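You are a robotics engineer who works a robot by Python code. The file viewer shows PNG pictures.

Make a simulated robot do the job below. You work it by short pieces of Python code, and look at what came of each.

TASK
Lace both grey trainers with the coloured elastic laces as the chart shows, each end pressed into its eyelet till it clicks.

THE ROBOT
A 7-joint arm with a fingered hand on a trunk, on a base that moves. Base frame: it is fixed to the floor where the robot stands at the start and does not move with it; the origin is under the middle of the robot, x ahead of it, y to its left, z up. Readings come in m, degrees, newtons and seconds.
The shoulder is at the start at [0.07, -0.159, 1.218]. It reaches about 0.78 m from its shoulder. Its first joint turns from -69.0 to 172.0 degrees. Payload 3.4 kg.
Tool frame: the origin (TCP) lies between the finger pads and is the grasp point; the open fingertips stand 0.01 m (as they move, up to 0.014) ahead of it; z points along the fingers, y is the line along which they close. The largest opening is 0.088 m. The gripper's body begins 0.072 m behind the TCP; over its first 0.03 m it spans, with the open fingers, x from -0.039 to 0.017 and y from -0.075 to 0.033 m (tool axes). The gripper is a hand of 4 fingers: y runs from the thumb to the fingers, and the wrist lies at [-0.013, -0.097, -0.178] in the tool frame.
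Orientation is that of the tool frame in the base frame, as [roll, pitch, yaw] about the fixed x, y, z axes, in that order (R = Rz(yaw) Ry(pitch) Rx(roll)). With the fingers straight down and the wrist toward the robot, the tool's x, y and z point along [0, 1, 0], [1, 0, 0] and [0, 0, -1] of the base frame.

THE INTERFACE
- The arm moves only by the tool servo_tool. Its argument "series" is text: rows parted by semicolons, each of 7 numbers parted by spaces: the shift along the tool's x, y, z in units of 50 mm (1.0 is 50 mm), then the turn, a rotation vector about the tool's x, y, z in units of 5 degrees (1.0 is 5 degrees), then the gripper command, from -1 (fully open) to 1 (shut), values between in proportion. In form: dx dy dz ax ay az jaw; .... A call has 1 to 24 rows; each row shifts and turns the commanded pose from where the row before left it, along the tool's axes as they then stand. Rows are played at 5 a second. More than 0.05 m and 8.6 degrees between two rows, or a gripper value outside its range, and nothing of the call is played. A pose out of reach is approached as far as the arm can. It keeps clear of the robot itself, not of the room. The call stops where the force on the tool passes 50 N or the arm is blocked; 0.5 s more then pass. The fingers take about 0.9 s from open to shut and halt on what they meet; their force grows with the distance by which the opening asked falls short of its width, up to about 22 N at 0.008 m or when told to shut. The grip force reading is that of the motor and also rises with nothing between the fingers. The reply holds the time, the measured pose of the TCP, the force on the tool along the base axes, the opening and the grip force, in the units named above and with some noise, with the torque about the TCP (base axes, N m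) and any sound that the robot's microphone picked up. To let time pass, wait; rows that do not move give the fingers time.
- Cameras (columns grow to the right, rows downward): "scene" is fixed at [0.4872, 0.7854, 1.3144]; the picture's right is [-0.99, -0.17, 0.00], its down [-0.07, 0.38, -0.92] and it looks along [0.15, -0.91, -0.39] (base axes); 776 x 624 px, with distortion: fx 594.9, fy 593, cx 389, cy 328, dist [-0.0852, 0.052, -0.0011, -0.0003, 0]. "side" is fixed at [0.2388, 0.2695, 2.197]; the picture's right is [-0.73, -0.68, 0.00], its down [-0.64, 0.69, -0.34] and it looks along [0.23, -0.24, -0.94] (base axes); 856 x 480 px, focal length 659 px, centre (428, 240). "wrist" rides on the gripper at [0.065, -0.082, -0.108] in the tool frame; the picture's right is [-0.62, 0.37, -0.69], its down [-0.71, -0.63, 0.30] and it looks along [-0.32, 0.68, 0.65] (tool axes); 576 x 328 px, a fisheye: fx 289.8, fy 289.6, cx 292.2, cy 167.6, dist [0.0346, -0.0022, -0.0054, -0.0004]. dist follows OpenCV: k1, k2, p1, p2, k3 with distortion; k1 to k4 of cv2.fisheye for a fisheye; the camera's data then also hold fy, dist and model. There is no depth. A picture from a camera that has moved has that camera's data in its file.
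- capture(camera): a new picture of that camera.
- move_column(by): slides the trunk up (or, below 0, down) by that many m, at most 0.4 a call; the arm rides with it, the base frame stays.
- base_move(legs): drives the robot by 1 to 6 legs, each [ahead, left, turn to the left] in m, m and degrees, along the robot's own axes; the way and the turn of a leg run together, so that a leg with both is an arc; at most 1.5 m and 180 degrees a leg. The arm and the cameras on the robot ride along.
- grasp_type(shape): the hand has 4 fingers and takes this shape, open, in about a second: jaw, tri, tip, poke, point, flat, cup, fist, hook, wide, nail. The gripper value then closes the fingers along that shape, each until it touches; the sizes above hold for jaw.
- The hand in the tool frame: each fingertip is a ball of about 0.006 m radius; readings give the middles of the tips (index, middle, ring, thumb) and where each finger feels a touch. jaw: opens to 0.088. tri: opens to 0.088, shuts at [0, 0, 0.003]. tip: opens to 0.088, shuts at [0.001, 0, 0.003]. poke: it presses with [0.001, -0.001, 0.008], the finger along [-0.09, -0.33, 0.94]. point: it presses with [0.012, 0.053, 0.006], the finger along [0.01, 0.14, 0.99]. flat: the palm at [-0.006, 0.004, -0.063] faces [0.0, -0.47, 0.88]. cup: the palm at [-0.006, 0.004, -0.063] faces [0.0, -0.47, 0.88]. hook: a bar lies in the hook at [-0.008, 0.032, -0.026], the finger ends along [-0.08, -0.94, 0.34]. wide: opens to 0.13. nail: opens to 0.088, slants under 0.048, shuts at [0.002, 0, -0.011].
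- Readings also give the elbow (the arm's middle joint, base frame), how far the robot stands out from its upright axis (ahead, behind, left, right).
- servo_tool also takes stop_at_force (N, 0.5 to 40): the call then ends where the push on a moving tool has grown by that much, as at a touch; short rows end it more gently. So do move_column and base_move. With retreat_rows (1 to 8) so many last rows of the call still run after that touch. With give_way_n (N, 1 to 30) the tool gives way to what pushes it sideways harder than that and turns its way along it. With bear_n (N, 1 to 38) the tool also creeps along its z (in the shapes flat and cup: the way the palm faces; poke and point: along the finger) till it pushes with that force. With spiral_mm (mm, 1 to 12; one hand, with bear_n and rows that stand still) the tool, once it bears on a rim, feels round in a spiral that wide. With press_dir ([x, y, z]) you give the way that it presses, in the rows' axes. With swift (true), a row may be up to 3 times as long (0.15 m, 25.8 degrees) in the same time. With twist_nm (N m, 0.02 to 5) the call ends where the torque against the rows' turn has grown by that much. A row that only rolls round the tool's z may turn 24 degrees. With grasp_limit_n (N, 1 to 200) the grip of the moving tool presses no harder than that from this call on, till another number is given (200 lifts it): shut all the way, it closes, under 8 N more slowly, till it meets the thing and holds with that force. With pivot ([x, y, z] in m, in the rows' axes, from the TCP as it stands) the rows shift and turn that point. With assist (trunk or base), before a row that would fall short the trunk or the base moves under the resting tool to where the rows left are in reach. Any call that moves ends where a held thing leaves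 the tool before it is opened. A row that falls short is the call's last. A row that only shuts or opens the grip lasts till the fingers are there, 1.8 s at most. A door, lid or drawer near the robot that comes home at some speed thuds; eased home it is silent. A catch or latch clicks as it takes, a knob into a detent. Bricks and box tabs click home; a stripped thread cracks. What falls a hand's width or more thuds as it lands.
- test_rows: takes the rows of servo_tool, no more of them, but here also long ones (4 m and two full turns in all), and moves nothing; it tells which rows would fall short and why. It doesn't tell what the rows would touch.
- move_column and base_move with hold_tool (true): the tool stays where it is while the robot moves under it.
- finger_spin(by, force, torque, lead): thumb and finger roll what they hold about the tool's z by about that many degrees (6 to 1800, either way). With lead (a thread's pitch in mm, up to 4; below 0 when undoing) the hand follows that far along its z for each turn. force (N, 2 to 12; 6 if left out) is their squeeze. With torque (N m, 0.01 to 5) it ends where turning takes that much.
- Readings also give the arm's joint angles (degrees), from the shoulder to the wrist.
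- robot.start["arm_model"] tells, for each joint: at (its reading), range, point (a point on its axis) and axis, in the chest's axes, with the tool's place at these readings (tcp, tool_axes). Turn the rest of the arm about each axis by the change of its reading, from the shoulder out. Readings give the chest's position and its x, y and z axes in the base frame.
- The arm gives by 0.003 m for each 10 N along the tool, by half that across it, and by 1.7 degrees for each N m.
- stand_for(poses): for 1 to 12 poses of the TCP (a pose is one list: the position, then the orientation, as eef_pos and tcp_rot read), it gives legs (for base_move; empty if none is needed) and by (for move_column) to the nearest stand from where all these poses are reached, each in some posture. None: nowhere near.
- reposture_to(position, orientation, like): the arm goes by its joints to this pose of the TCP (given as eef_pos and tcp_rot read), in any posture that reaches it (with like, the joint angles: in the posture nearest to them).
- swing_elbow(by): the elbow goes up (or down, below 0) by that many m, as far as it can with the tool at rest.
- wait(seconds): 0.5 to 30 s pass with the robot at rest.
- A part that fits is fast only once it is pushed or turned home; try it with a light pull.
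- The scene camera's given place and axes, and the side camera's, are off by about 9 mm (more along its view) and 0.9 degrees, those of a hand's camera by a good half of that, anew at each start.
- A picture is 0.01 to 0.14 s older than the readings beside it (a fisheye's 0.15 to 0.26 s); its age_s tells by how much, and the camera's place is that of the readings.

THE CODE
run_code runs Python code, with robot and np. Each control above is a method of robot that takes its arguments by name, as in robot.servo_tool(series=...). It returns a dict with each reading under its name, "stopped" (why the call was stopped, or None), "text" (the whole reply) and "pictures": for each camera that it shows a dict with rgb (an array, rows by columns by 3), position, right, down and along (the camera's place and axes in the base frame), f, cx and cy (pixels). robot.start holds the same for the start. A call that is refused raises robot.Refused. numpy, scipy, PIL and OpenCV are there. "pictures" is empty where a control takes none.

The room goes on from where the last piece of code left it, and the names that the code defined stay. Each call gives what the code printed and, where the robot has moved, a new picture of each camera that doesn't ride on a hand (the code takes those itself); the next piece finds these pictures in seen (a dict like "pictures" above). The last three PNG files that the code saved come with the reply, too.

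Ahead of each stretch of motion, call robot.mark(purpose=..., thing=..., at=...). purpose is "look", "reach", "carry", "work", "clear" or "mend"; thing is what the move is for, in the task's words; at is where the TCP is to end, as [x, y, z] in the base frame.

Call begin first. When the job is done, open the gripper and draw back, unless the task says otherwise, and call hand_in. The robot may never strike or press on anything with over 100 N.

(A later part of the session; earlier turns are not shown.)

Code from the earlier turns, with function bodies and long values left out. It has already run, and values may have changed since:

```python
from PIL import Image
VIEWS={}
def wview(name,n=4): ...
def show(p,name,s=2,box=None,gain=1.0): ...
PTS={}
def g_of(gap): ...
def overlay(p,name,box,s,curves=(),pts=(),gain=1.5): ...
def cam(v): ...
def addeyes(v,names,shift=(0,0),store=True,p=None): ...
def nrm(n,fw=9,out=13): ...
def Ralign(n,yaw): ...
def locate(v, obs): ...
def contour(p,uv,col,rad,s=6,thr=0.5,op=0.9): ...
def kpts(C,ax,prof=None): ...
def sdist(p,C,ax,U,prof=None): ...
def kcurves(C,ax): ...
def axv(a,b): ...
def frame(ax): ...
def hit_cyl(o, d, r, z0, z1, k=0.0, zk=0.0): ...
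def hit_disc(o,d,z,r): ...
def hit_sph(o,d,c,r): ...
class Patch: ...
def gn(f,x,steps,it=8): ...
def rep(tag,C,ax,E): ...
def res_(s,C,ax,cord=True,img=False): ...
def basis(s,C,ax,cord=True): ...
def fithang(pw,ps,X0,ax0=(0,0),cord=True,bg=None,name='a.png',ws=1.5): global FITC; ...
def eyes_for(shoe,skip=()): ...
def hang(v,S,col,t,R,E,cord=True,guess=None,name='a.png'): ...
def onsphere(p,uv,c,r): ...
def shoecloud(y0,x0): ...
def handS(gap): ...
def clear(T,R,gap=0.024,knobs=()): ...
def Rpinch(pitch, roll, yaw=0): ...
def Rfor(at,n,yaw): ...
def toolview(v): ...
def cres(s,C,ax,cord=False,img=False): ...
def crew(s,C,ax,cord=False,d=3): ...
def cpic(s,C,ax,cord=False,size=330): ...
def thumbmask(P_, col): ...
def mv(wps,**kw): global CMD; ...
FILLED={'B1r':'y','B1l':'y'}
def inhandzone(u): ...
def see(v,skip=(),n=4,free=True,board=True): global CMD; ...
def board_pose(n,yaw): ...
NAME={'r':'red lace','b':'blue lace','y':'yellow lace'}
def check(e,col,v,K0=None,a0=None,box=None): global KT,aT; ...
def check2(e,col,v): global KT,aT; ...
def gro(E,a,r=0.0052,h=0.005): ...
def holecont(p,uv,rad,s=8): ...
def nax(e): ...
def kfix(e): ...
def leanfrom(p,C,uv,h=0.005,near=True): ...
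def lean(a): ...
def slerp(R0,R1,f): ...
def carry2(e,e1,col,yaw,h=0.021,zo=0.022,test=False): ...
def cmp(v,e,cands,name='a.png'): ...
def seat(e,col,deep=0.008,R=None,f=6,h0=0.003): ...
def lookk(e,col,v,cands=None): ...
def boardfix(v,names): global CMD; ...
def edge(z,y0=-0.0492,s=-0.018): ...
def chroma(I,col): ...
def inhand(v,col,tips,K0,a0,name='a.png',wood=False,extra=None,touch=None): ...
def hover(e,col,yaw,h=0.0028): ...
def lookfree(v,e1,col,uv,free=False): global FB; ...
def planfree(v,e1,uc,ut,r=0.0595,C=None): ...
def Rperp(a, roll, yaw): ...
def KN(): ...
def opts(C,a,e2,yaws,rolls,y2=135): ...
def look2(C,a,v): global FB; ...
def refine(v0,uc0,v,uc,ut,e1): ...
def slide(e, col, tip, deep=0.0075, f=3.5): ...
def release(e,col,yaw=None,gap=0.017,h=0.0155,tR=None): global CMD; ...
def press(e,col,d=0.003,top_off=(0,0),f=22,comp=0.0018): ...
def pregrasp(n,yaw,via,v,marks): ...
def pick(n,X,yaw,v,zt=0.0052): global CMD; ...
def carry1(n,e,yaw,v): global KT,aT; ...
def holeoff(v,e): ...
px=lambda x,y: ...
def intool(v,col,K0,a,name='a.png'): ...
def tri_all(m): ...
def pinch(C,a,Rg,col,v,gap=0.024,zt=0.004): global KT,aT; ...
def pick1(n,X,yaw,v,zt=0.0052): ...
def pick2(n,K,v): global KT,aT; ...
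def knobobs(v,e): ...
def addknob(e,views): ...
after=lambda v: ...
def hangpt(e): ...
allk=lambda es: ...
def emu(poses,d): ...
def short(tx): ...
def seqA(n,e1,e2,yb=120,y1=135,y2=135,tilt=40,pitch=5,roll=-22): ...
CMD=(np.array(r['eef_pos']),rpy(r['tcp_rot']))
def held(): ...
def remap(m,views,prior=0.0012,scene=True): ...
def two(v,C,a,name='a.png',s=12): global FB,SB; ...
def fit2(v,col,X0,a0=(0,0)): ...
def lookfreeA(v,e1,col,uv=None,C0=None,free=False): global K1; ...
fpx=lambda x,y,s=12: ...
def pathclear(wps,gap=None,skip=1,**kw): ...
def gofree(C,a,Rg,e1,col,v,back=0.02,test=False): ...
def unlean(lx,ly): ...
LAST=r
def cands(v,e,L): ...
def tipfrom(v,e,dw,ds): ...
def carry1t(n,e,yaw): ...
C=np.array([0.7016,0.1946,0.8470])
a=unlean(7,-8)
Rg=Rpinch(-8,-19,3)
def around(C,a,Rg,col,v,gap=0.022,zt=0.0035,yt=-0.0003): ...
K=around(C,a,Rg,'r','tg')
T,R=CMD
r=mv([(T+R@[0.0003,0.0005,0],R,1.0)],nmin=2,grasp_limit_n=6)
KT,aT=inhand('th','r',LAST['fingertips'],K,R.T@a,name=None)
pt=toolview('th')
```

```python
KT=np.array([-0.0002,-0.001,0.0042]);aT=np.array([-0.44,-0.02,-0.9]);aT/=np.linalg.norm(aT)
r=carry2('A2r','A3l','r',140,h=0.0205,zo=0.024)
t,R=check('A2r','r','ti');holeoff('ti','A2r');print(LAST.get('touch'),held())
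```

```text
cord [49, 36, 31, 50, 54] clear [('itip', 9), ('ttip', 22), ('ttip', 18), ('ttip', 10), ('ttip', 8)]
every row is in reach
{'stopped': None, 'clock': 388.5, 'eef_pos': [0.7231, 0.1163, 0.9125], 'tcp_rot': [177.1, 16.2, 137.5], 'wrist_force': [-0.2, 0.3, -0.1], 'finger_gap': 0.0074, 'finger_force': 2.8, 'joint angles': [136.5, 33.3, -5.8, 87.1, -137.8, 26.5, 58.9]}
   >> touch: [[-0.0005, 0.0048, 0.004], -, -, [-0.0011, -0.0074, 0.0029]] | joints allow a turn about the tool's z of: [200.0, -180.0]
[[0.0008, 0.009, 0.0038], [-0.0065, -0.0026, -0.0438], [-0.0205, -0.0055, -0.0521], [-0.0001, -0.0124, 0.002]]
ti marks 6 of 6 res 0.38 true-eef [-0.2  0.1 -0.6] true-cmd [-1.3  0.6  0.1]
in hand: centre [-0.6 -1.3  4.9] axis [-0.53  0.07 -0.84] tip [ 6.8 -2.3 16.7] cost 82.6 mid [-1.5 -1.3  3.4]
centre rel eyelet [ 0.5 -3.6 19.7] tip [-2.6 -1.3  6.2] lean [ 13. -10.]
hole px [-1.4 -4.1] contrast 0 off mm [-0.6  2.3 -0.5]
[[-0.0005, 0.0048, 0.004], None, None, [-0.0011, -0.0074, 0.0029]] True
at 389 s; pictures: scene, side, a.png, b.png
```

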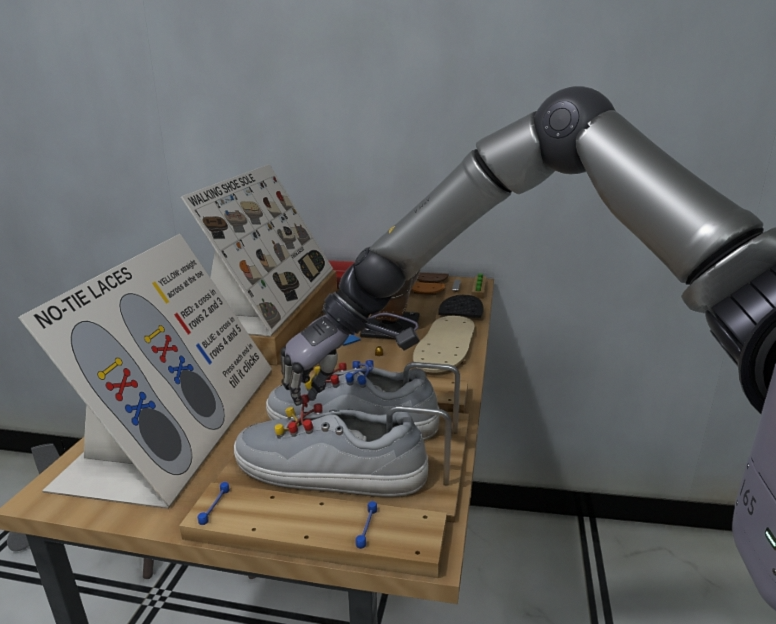

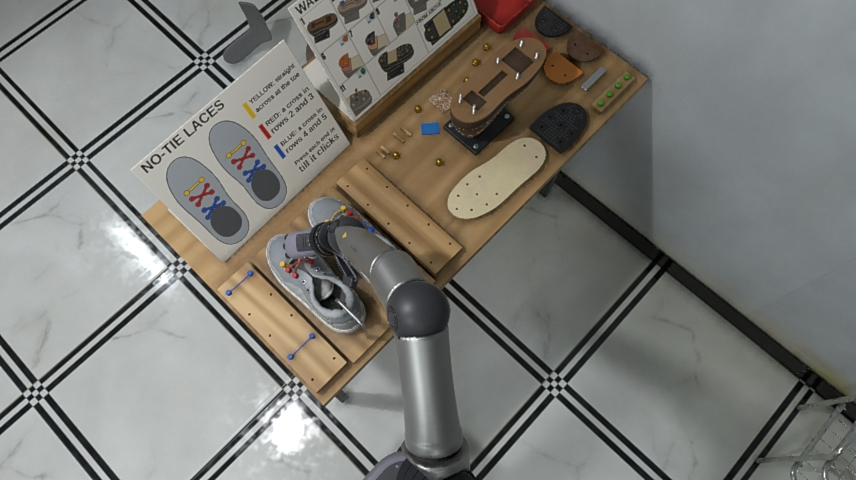

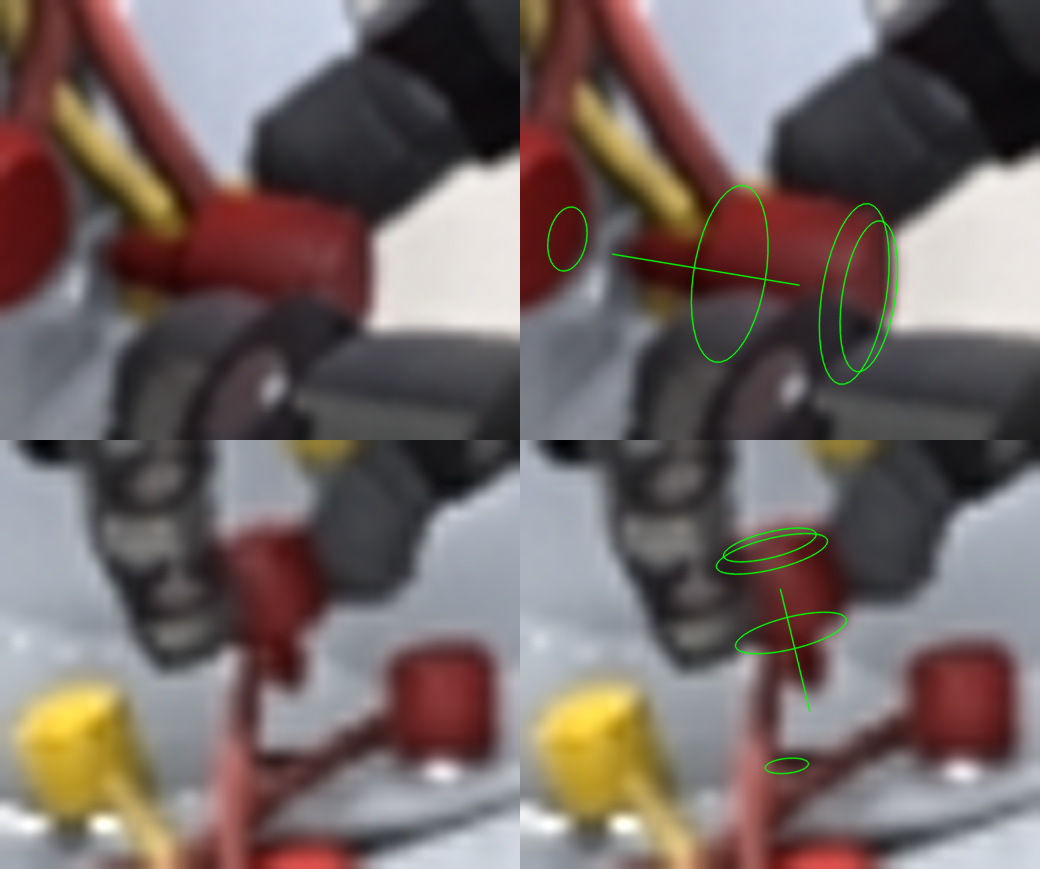

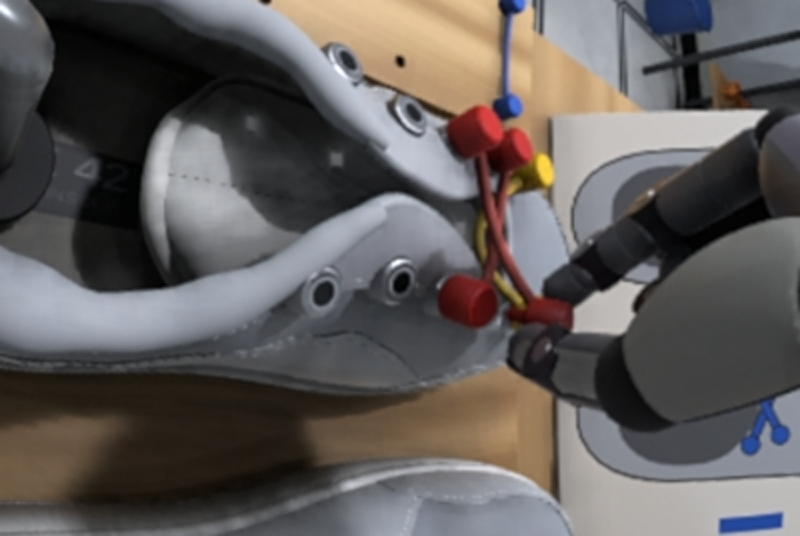

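```python
e='A2r';E=PTS[e];X=tipfrom('ti',e,(58,19),(21,-73));print('in tool',(R.T@(X-t)*1000).round(1),nax(e))
print(clear(t-nax(e)*0.011,R,0.017,KN()))
cands('ti',e,[((-0.2,-1.4,4.2),(-0.44,0.0)),((0.2,-2,3.8),(-0.46,0.02)),((-0.3,-1.6,4.4),(-0.5,0.0))])
```

```text
tip [-2.6 -1.7  7.9] [[0.7, 0.2], [0.2, 0.2]]
in tool [ 6.1 -2.5 15.2] [ 0.0773 -0.1731  0.9819]
{'itip': 5, 'idip': 15, 'ipip': 27, 'imcp': 57, 'ttip': 3, 'tip': 5, 'tmcp': 29, 'tbase': 49, 'mid': 32, 'ring': 45, 'midk': 40, 'ringk': 47, 'palm': 61, 'palm2': 83, 'cuff': 93, 'wrist': 109, 'cam': 45}
[-0.2 -1.4  4.2] [-0.4   0.   -0.92] tip [-1.  -1.6  6.4] lean [ 4. -7.]
[ 0.2 -2.   3.8] [-0.42  0.02 -0.91] tip [-2.1 -1.7  6.7] lean [ 5. -7.]
[-0.3 -1.6  4.4] [-0.45  0.   -0.89] tip [-1.5 -1.4  6.3] lean [ 6. -9.]
at 389 s; pictures: a.png
```

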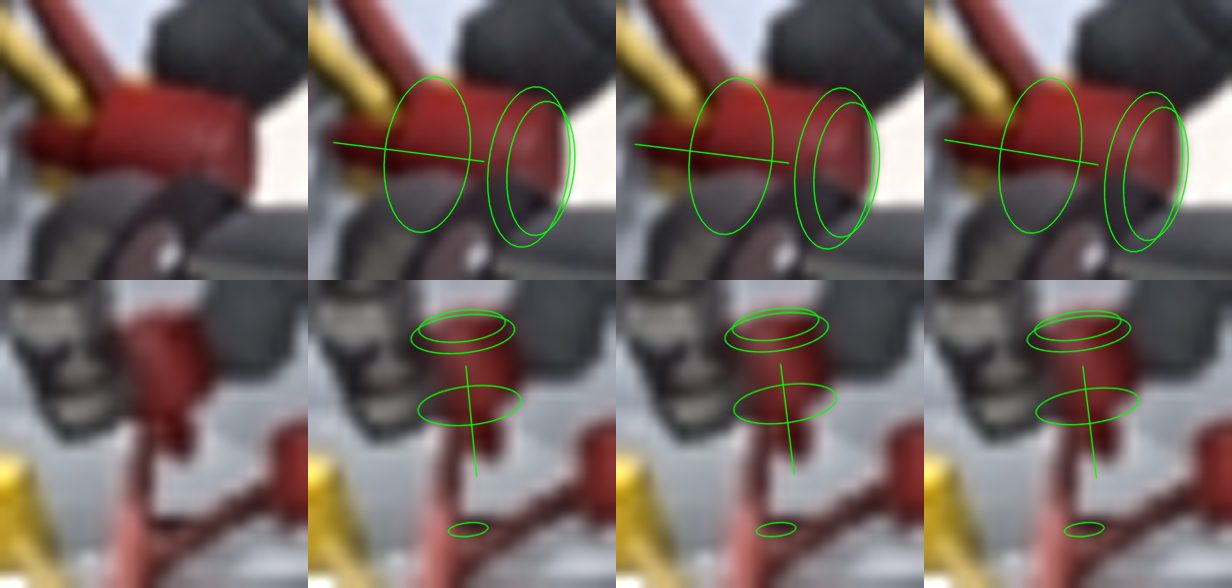

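```python
tipT=R.T@(E+np.array([-2.4,-1.7,7.3])/1000-t);aT=np.array([-0.44,0.02,-0.9]);aT/=np.linalg.norm(aT);KT=tipT+aT*0.014;print(KT*1000)
K_,a_=KT.copy(),aT.copy()
hover(e,'r',None,h=0.003)
t,R=check(e,'r','tj');print(LAST.get('touch'),held())
print('tip by old pose',((t+R@tipT-E)*1000).round(1))
```

```text
[-0.0347 -2.14    3.2539]
{'stopped': None, 'clock': 389.7, 'eef_pos': [0.7256, 0.116, 0.9086], 'tcp_rot': [177.1, 16.2, 137.5], 'wrist_force': [0.0, 0.5, 0.2], 'finger_gap': 0.0074, 'finger_force': 3.7, 'joint angles': [135.5, 33.2, -5.1, 86.5, -137.5, 26.2, 58.6]}
   >> touch: [[0.0007, 0.0055, 0.005], -, -, [-0.001, -0.0071, 0.0029]] | joints allow a turn about the tool's z of: [200.0, -180.0]
tj marks 5 of 5 res 0.41 true-eef [-0.2  1.3 -0.7] true-cmd [-0.1 -0.3  0.4]
in hand: centre [-0.9 -1.1  5.3] axis [-0.54  0.07 -0.84] tip [ 6.7 -2.1 17. ] cost 79.5 mid [-0.4 -0.8  4. ]
centre rel eyelet [ 3.4 -2.8 15.4] tip [ 0.2 -0.4  2. ] lean [ 14. -10.]
[[0.0007, 0.0055, 0.005], None, None, [-0.001, -0.0071, 0.0029]] True
tip by old pose [ 0.1 -0.8  3.3]
at 390 s; pictures: scene, side, a.png, b.png
```

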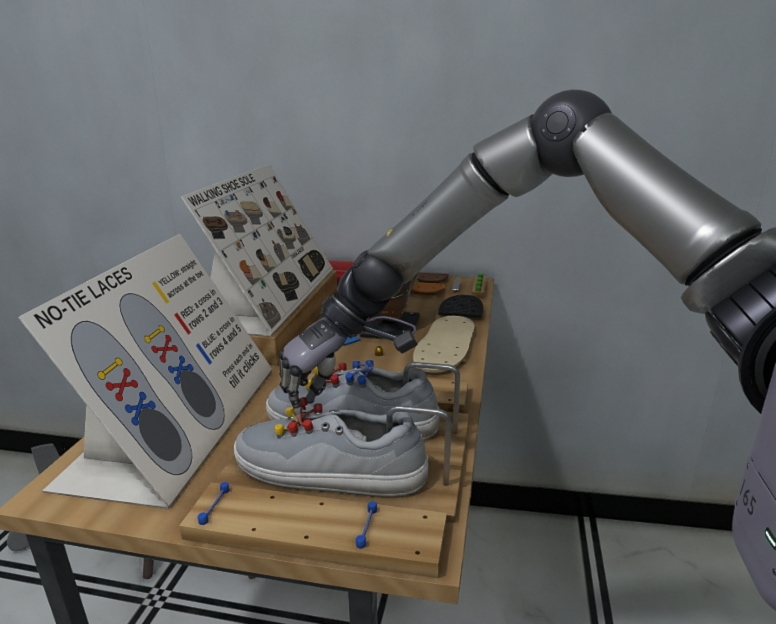

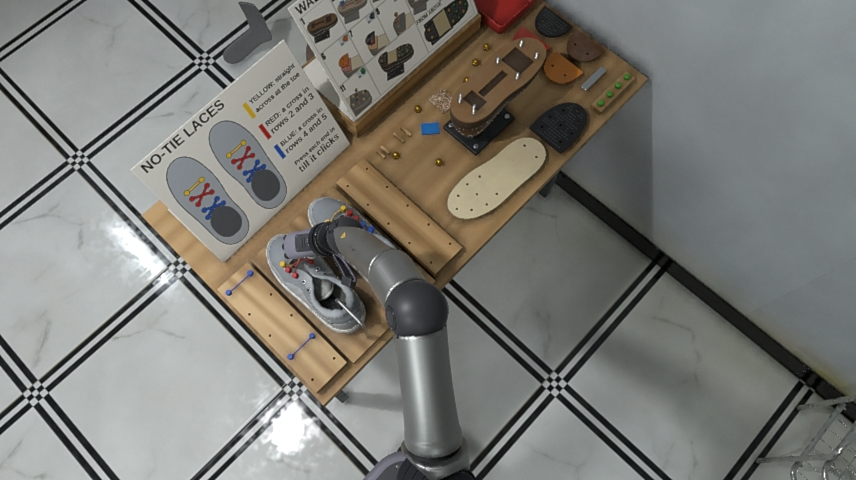

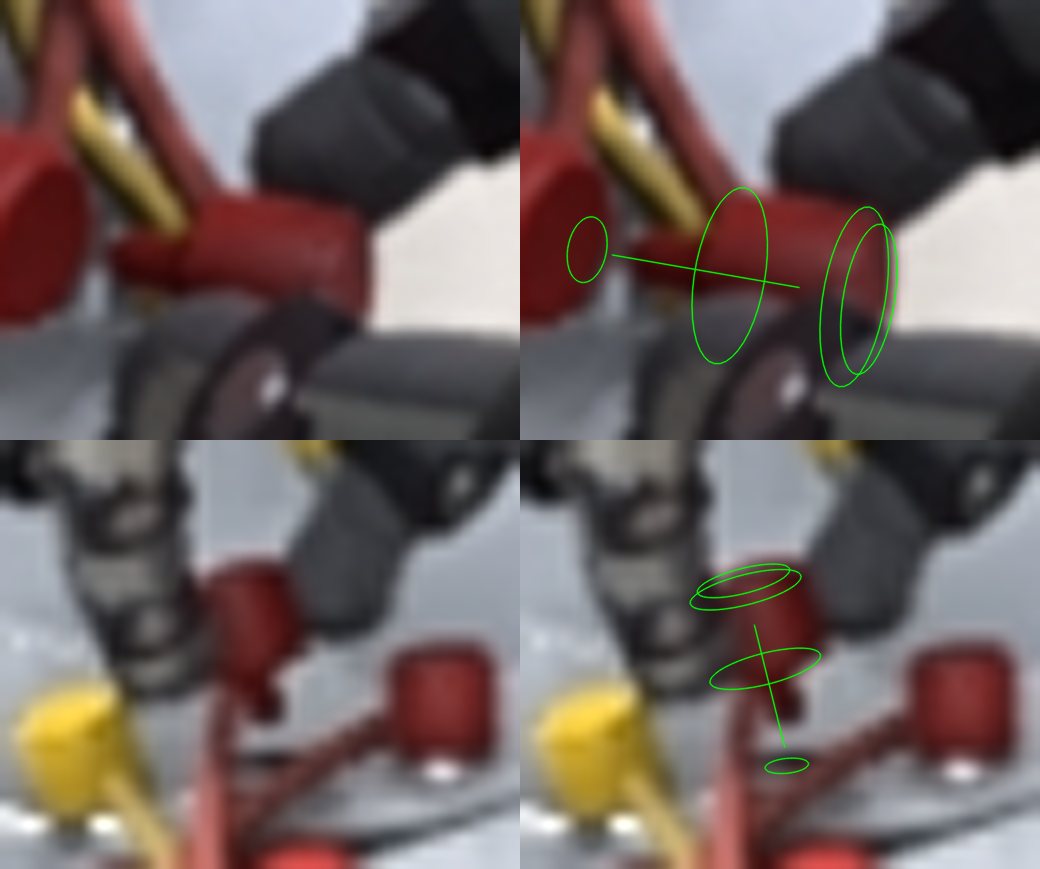

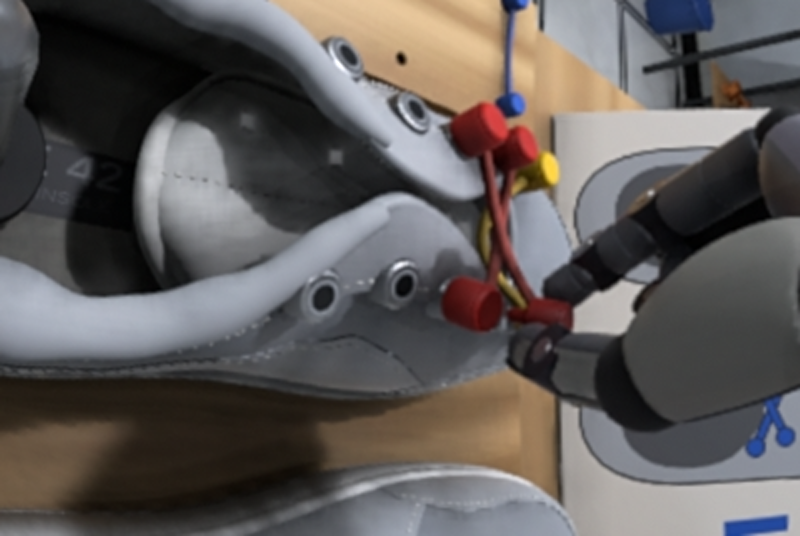

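```python
X=tipfrom('tj',e,(106-67,259-250),(265-267,724-765))
KT,aT=K_,a_
r=slide(e,'r',[0.1,-0.9,3.4],deep=0.0068,f=2.8)
t,R=check2(e,'r','tk');print(LAST.get('touch'),held(),'tip by old pose',((t+R@tipT-E)*1000).round(1))
```

```text
tip [-0.1 -0.8  4.2] [[0.9, 0.2], [0.2, 0.3]]
{'stopped': "stopped in row 5: the force on the tool changed by as much as was asked; the commanded pose now lies on the row's line, as far along as the tool got", 'clock': 391.3, 'eef_pos': [0.7255, 0.1187, 0.9035], 'tcp_rot': [177.1, 16.2, 137.5], 'wrist_force': [0.2, 0.2, 0.2], 'finger_gap': 0.0074, 'finger_force': 3.8, 'joint angles': [134.6, 33.5, -4.5, 86.5, -136.9, 25.6, 57.7]}
   >> touch: [[-0.0013, 0.0038, 0.0043], -, -, [-0.0013, -0.008, 0.0039]] | joints allow a turn about the tool's z of: [200.0, -180.0] | stopped in row 5: the force on the tool changed by as much as was asked; the commanded pose now lies on the row's line, as far along as the tool got
tip by reading [ 0.   1.8 -1.7] [[0.0014, 0.0089, 0.0026], [-0.0069, -0.003, -0.0445], [-0.0205, -0.0055, -0.0521], [-0.0001, -0.0124, 0.002]]
tk marks 5 of 5 res 0.48 true-eef [ 0.2  0.4 -2.1] true-cmd [ 0.2  0.4 -2.1]
in hand: centre [-1.8 -2.3  4.6] axis [-0.68  0.12 -0.73] tip [ 7.7 -4.  14.8] cost 113.6 mid [-2.5 -2.1  4.1]
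centre rel eyelet [ 3.5 -2.4  9.8] along 10.3 tip [-1.9  1.  -2.7] lean [ 23. -15.]
[[-0.0013, 0.0038, 0.0043], None, None, [-0.0013, -0.008, 0.0039]] True tip by old pose [ 0.5  1.  -3.2]
at 391 s; pictures: scene, side, a.png, b.png
```

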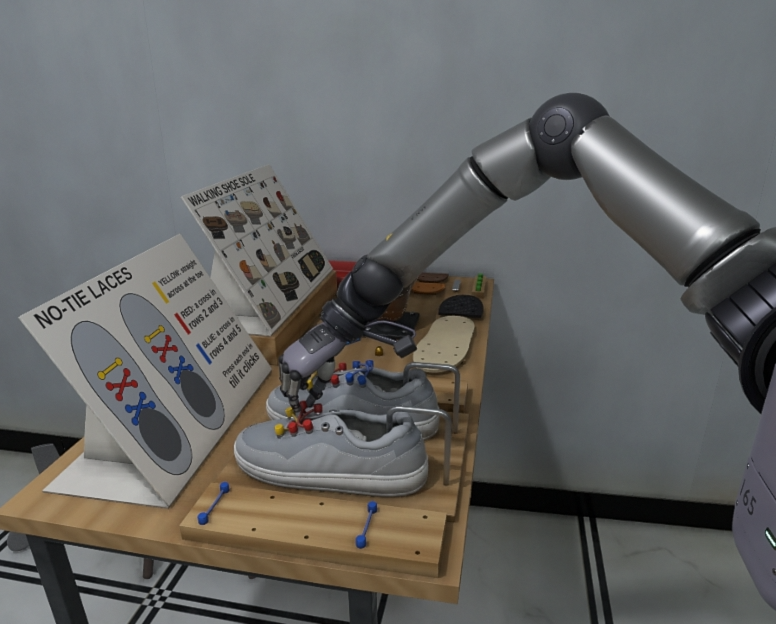

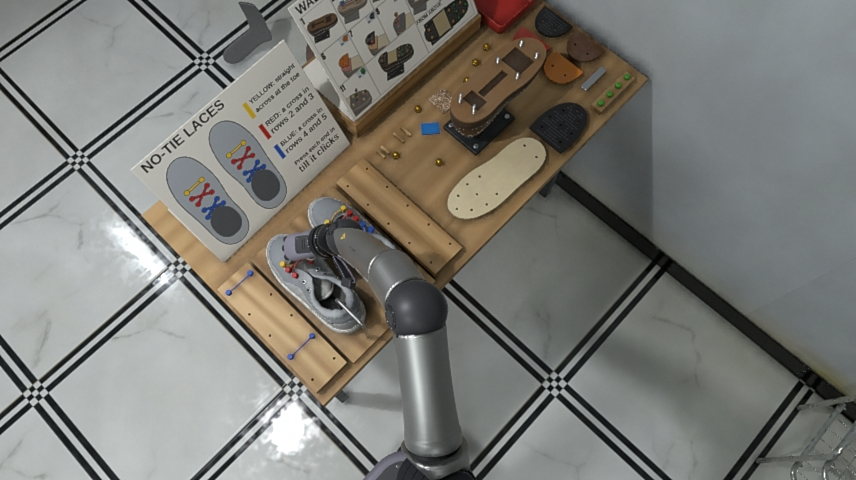

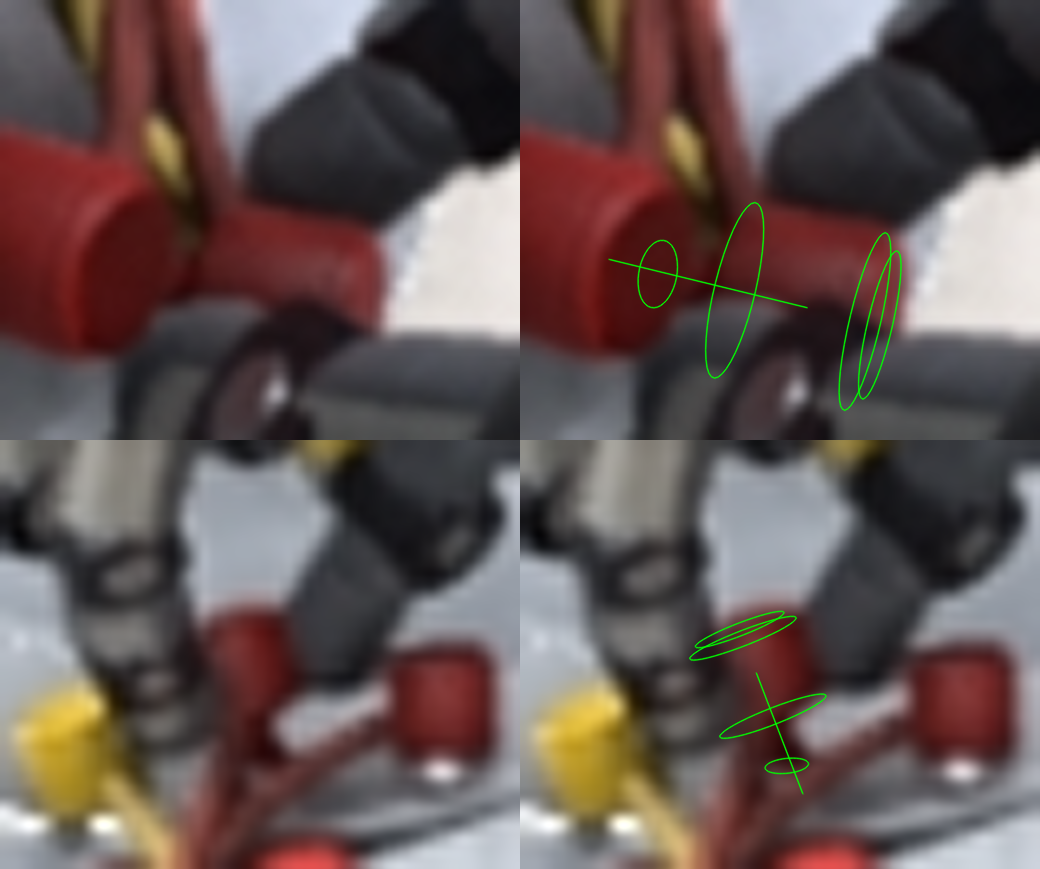

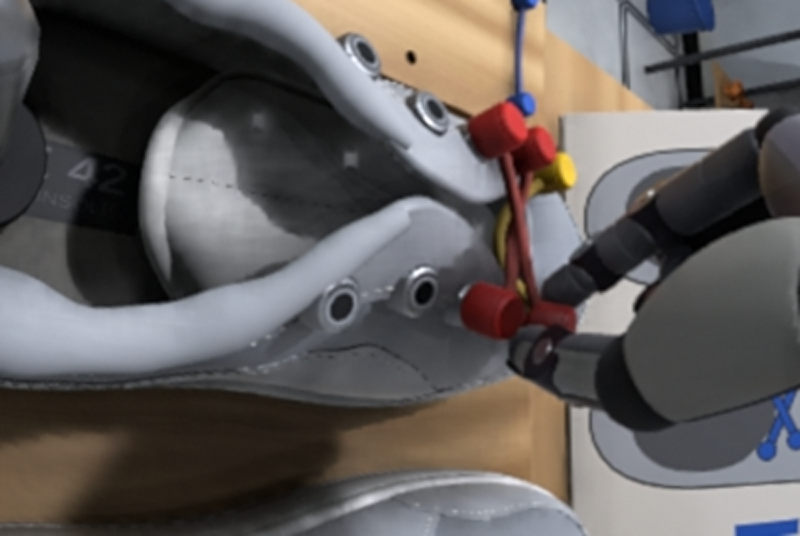

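```python
release(e,'r',132,tR=(t,R))
lookk(e,'r','tl')
```

```text
{'stopped': None, 'clock': 392.4, 'eef_pos': [0.7251, 0.1186, 0.9035], 'tcp_rot': [176.9, 16.2, 137.5], 'wrist_force': [0.0, -0.6, -0.8], 'finger_gap': 0.0185, 'finger_force': 0.0, 'joint angles': [134.7, 33.6, -4.5, 86.7, -136.9, 25.5, 57.6]}
   >> joints allow a turn about the tool's z of: [200.0, -180.0]
{'stopped': None, 'clock': 394.5, 'eef_pos': [0.7258, 0.1126, 0.9172], 'tcp_rot': [176.2, -10.2, 132.8], 'wrist_force': [0.0, -0.2, -0.1], 'finger_gap': 0.0078, 'finger_force': 0.1, 'joint angles': [121.0, 28.2, -11.1, 59.9, -136.1, 61.0, 87.5]}
   >> joints allow a turn about the tool's z of: [90.0, -20.0]
{'stopped': None, 'clock': 395.5, 'eef_pos': [0.7257, 0.1126, 0.9169], 'tcp_rot': [176.3, -10.3, 132.7], 'wrist_force': [0.5, 0.4, -0.7], 'finger_gap': 0.0002, 'finger_force': 5.8, 'joint angles': [120.9, 28.2, -11.2, 59.9, -136.1, 61.0, 87.6]}
   >> mean force: [-0.16, -0.13, 0.08] | joints allow a turn about the tool's z of: [90.0, -20.0]
[[0.0022, 0.0028, 0.0031], [-0.007, -0.0033, -0.0435], [-0.0208, -0.0056, -0.0503], [0.0005, -0.0054, 0.0015]]
tl marks 6 of 6 res 0.18 true-eef [ 0.3 -0.8 -0.1] true-cmd [-0.3 -1.   0.3]
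at 395 s; pictures: scene, side, b.png, a.png
```

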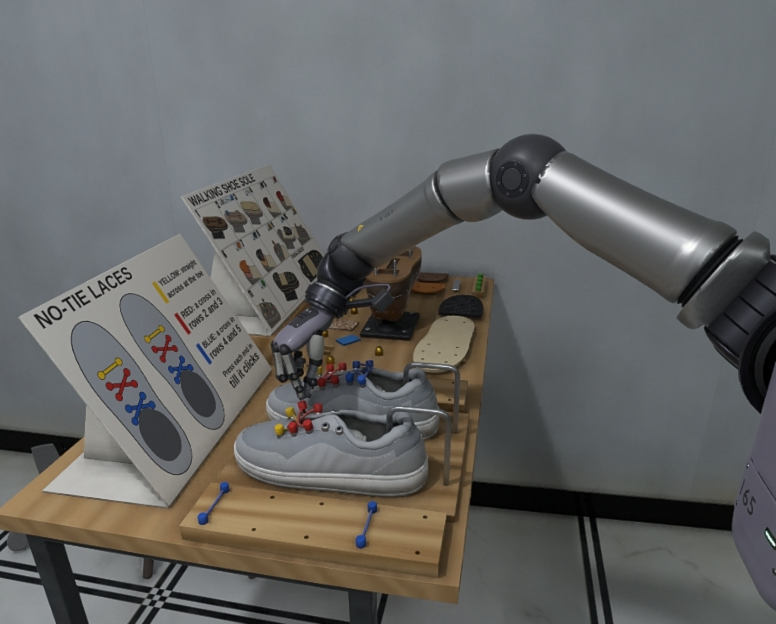

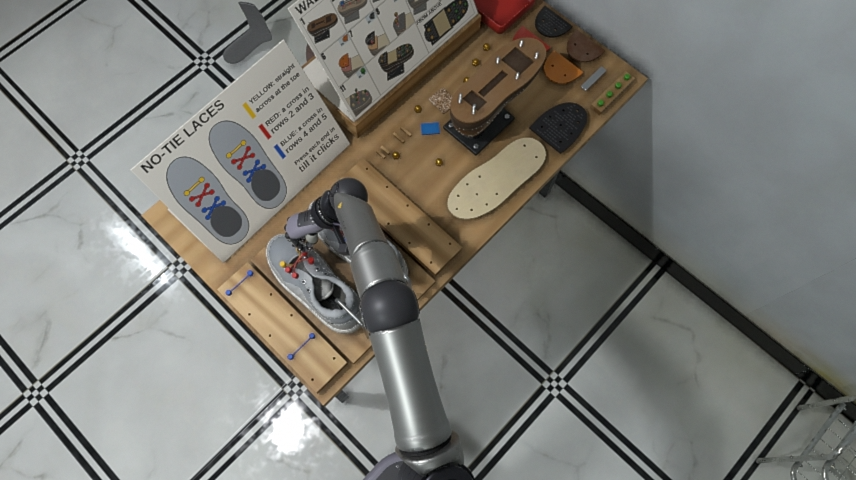

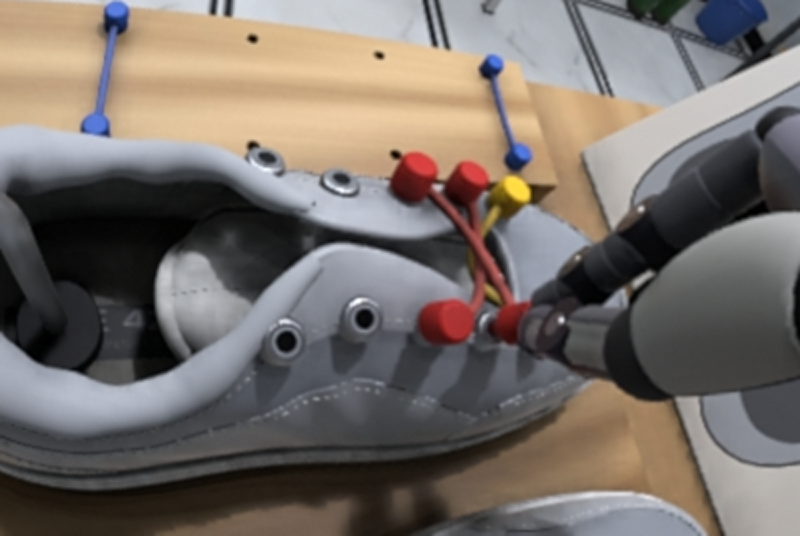

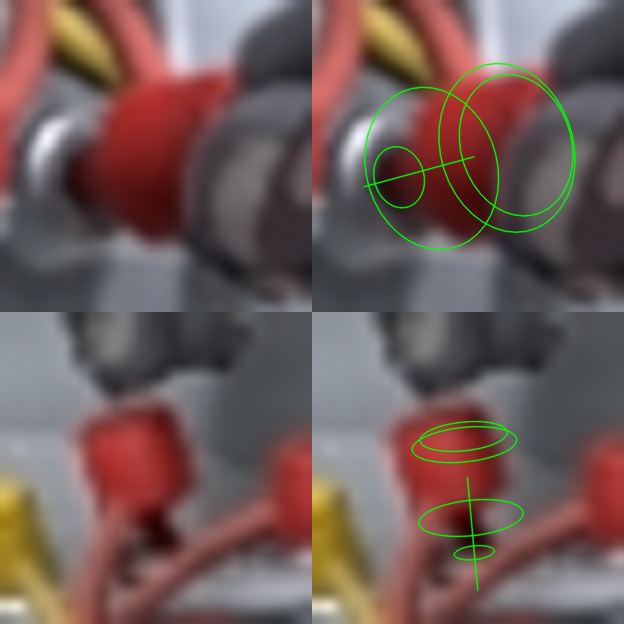

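```python
lookk(e,'r','tl',cands=[(3,-1.2,11.5),(3.8,-1.5,12),(3.3,-2.2,11.3)])
```

```text
at 395 s; pictures: a.png
```

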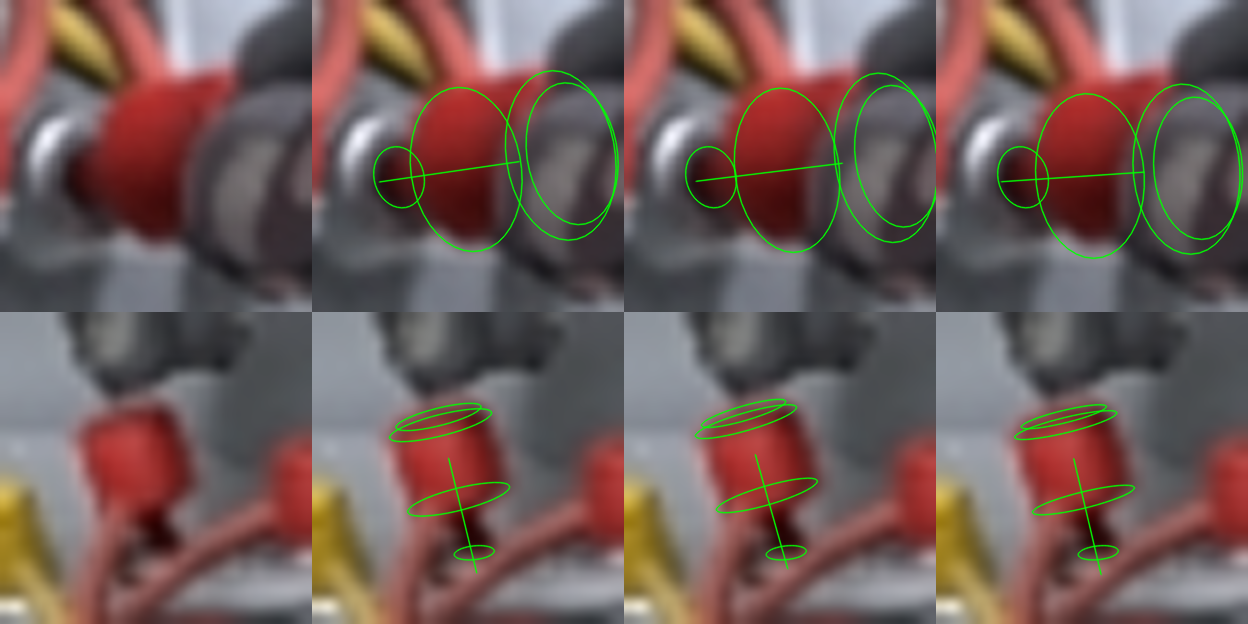

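```python
def press2(e,col,top_off,htop,d=0.003,comp=0.0015,f=22):
    E=PTS[e];n=nax(e);T,R=CMD;top=E+n*0.014;ft=np.array(LAST['fingertips']);m=(ft[0]+ft[3])/2;o=R@[m[0]*0.5,m[1]+0.0004,0]
    to=np.r_[top_off,0]/1000;to-=n*(to@n);c=-R[:,1]*comp+(np.array([0,-0.0005,0]) if e[2]=='l' else 0)
    zc=htop/1000+max(ft[0][2],ft[3][2])+0.0058
    robot.mark(purpose='work',thing=NAME[col],at=(top+n*0.004-o).tolist())
    r=mv([(E+to+n*(zc+0.0015)-o,R,None),(E+to+n*(zc-0.0008)-o,R,None),(E-to*0.15+n*(zc-0.0026)-o,R,None),(top+n*0.004-o+c*0.5-to*0.1,R,None),(top-n*d-o+c,R,None)],v=0.003,blend=0,ease=False,stop_at_force=f)
    print('TCP above eyelet',round((np.array(r['eef_pos'])-E)@n*1000,1),r['fingertips'])
    if 'snap' in r['text']: FILLED[e]=col
    return r
r=press2(e,'r',(3.6,-0.9),16.3);print('snap' in r['text'])
```

```text
{'stopped': None, 'clock': 397.4, 'eef_pos': [0.7236, 0.1155, 0.9053], 'tcp_rot': [176.0, -10.0, 132.9], 'wrist_force': [1.0, -1.4, 13.9], 'finger_gap': 0.0002, 'finger_force': 5.3, 'joint angles': [119.5, 28.2, -10.6, 60.3, -134.9, 59.7, 86.0]}
   >> touch: [-, -, -, [0.0006, -0.0031, 0.0053]] | joints allow a turn about the tool's z of: [90.0, -30.0] | heard: snap
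TCP above eyelet 17.8 [[0.0015, 0.0017, 0.0018], [-0.0066, -0.0017, -0.0473], [-0.021, -0.0036, -0.0529], [-0.0013, -0.0045, 0.0027]]
True
at 397 s; pictures: scene, side
```

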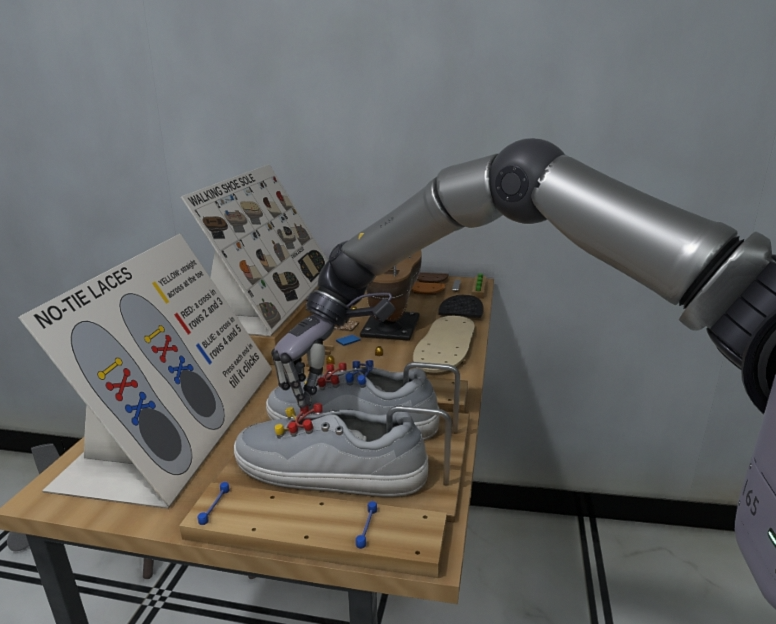

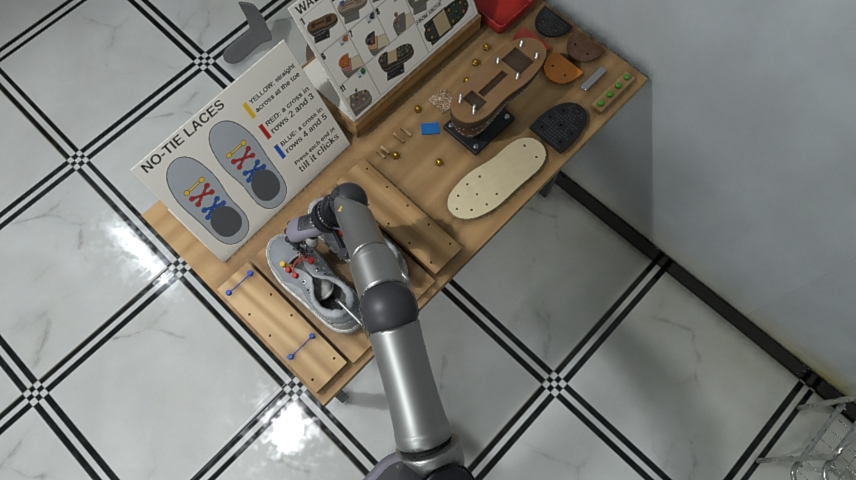

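```python
T,R=CMD;e='A2r';Tb,Rb=board_pose('L30',120)
via=[(T+nax(e)*0.023,R,1.0),(np.r_[0.58*T[0]+0.42*Tb[0],0.45*T[1]+0.55*Tb[1],0.942],slerp(R,Rb,0.7),g_of(0.015))]
wps=via+[(Tb+[0,0,0.045],Rb,g_of(0.024)),(Tb+[0,0,0.02],Rb,g_of(0.024))]
pc=pathclear(wps,skip=7);print(pc)
if not pc: X=pregrasp('L30',120,via,'ua',['L30','L31'])
```

```text
{}
{'stopped': None, 'clock': 400.8, 'eef_pos': [0.6115, 0.2863, 0.8521], 'tcp_rot': [179.5, -0.1, 120.1], 'wrist_force': [0.1, 0.5, 0.3], 'finger_gap': 0.0213, 'finger_force': 0.1, 'joint angles': [132.1, 46.9, 19.9, 122.4, -135.3, -18.4, 72.0]}
   >> joints allow a turn about the tool's z of: [140.0, -160.0]
ua marks 0 of 0 res None true-eef [-0.7 -1.3  0.3] true-cmd [1.9 0.2 1. ]
L30 [-0.4  0.1] 0.94
L31 [0.3 0.5] 0.97
res [[0.2, 0.0], [-0.2, -0.0]] true-eef [-0.  -1.4 -0.3]
knob seen vs map [-0.1  0.   0. ] 11.02
at 401 s; pictures: scene, side, a.png, b.png
```

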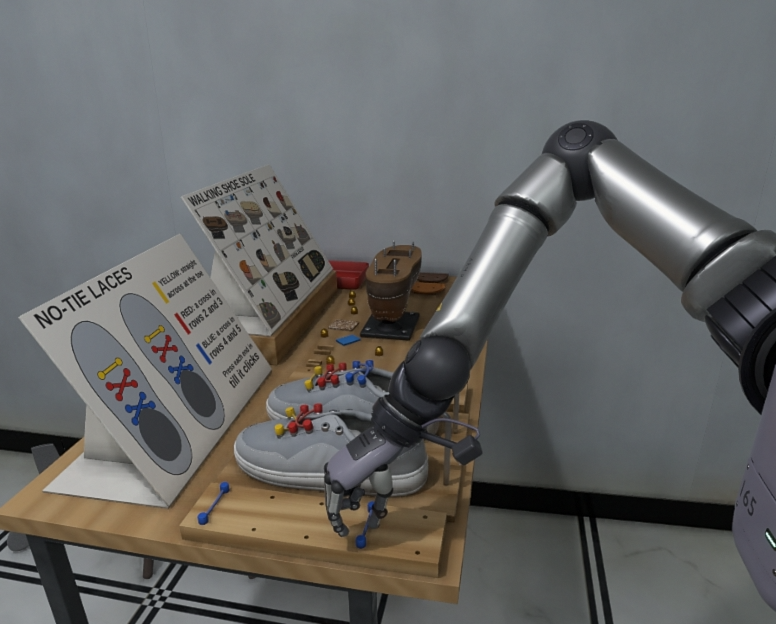

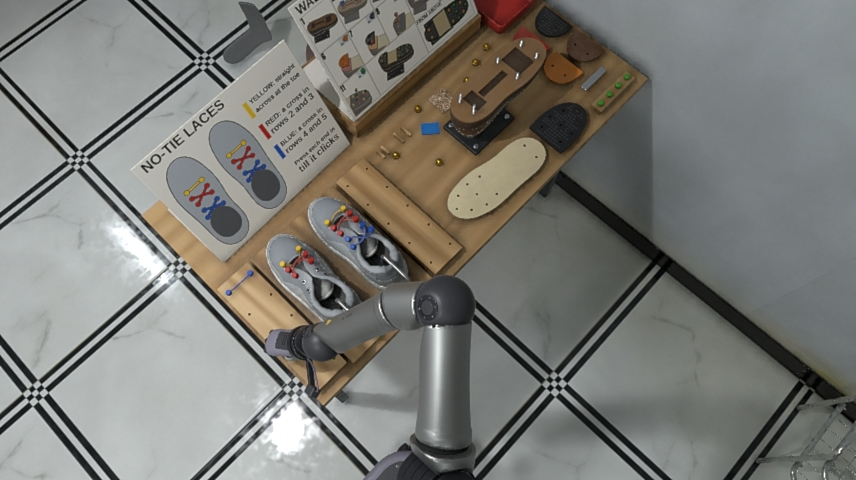

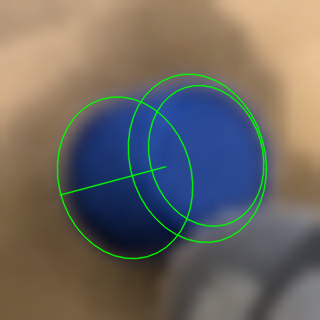

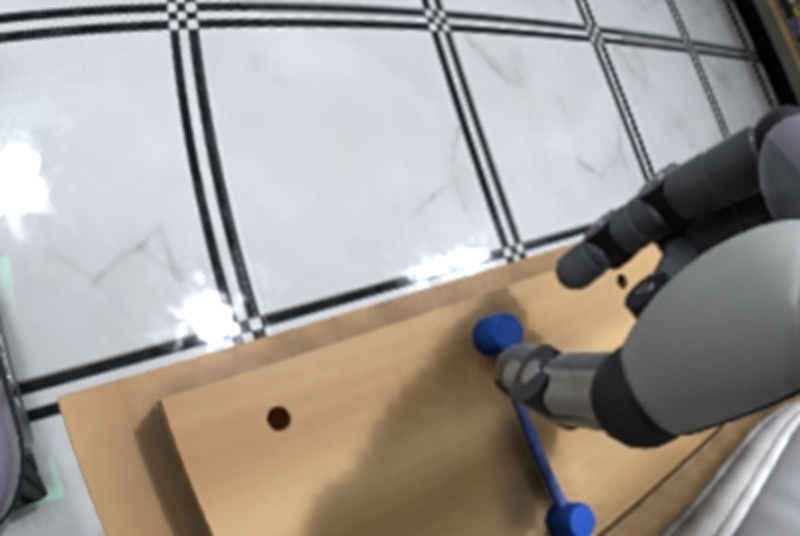

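```python
K=pick1('L30',X,120,'ub',zt=0.0058);print(LAST.get('touch'))
```

```text
{'stopped': None, 'clock': 402.2, 'eef_pos': [0.6079, 0.2853, 0.8325], 'tcp_rot': [-179.8, 0.0, 120.1], 'wrist_force': [-0.3, -0.4, -0.1], 'finger_gap': 0.0213, 'finger_force': 0.0, 'joint angles': [127.1, 48.4, 22.4, 121.3, -138.6, -20.1, 72.6]}
   >> joints allow a turn about the tool's z of: [140.0, -160.0]
[[-0.0002, 0.0172, 0.004], [-0.0063, -0.0031, -0.0399], [-0.0211, -0.0061, -0.0458], [-0.0002, -0.0182, 0.0035]]
knob in tool [ 0.4 -1.4  5.4]
None
at 402 s; pictures: scene, side, c.png
```

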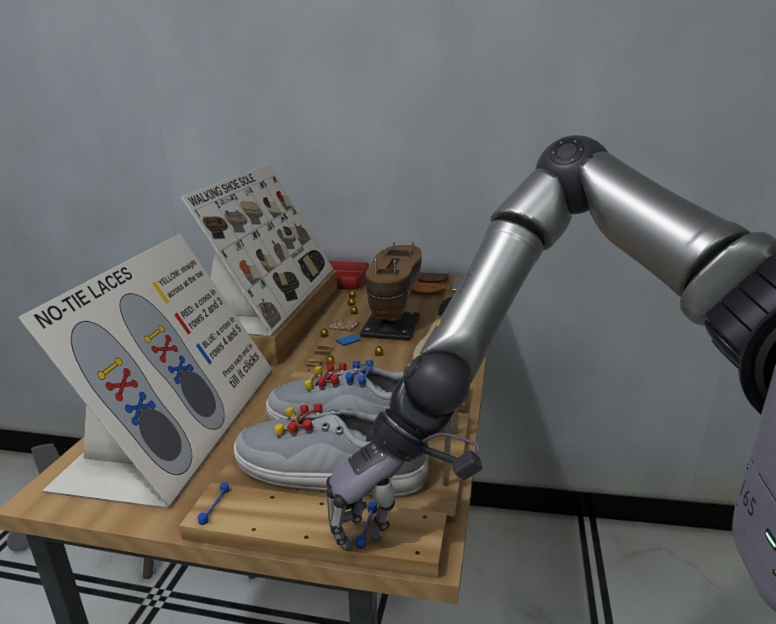

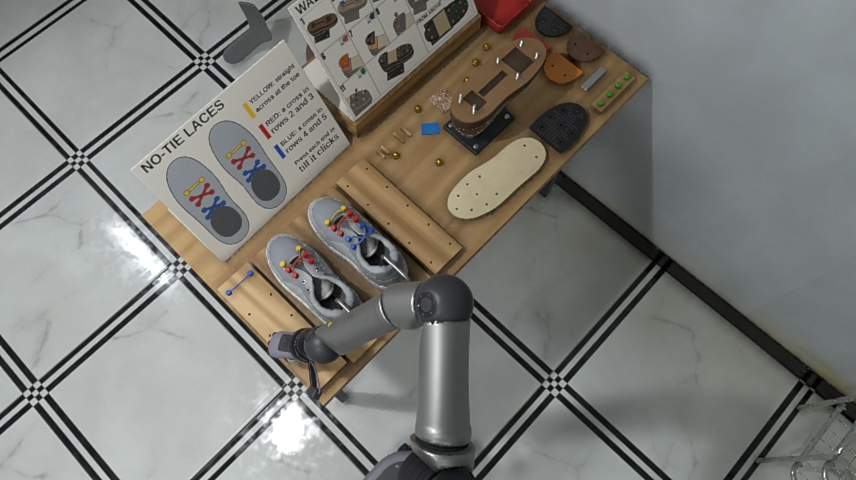

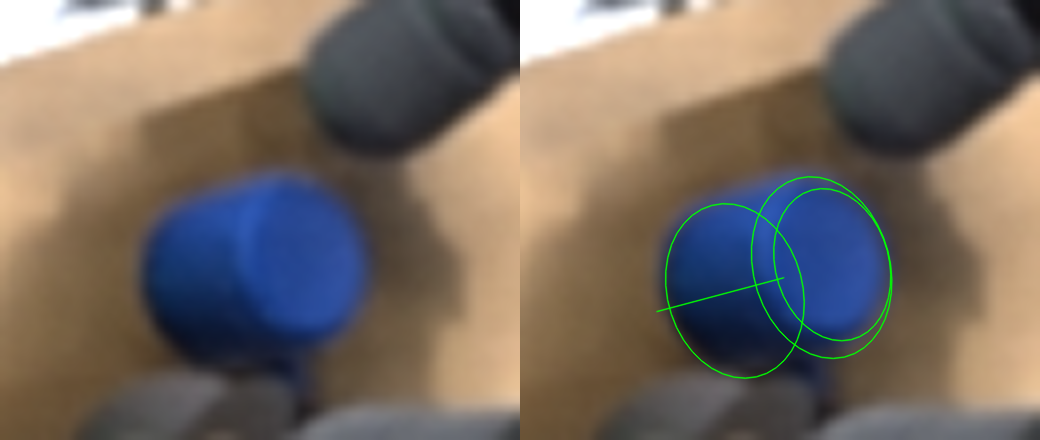

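```python
pick2('L30',np.array([0.0005,-0.001,0.0054]),'uc');print(LAST.get('touch'),held())
for yw in (122,132,140): print(yw,carry1t('L30','A4l',yw))
```

```text
{'stopped': None, 'clock': 403.6, 'eef_pos': [0.6079, 0.2854, 0.8326], 'tcp_rot': [-179.8, 0.0, 120.1], 'wrist_force': [0.2, 1.0, -0.6], 'finger_gap': 0.0065, 'finger_force': 5.1, 'joint angles': [127.1, 48.4, 22.4, 121.3, -138.6, -20.1, 72.6]}
   >> mean force: [0.32, -0.08, -0.07] | touch: [[0.0004, 0.0045, 0.0044], -, -, [-0.0006, -0.0076, 0.0019]] | joints allow a turn about the tool's z of: [140.0, -160.0]
[[0.0007, 0.0079, 0.0042], [-0.0072, -0.0034, -0.0438], [-0.0206, -0.0063, -0.0502], [0.0001, -0.0114, 0.0017]] dx 0
in hand: centre [ 0.6 -1.5  5.1] axis [ 0.08 -0.05 -1.  ] tip [-0.6 -0.8 19.1] cost 57.6 mid [-0.4 -1.6  3.2]
[[0.0004, 0.0045, 0.0044], None, None, [-0.0006, -0.0076, 0.0019]] True
122 ({}, {'itip': 3, 'ttip': -1})
132 ({}, {'itip': 5, 'ttip': -1})
140 ({}, {'itip': 7, 'ttip': 0})
at 404 s; pictures: scene, side, c.png
```

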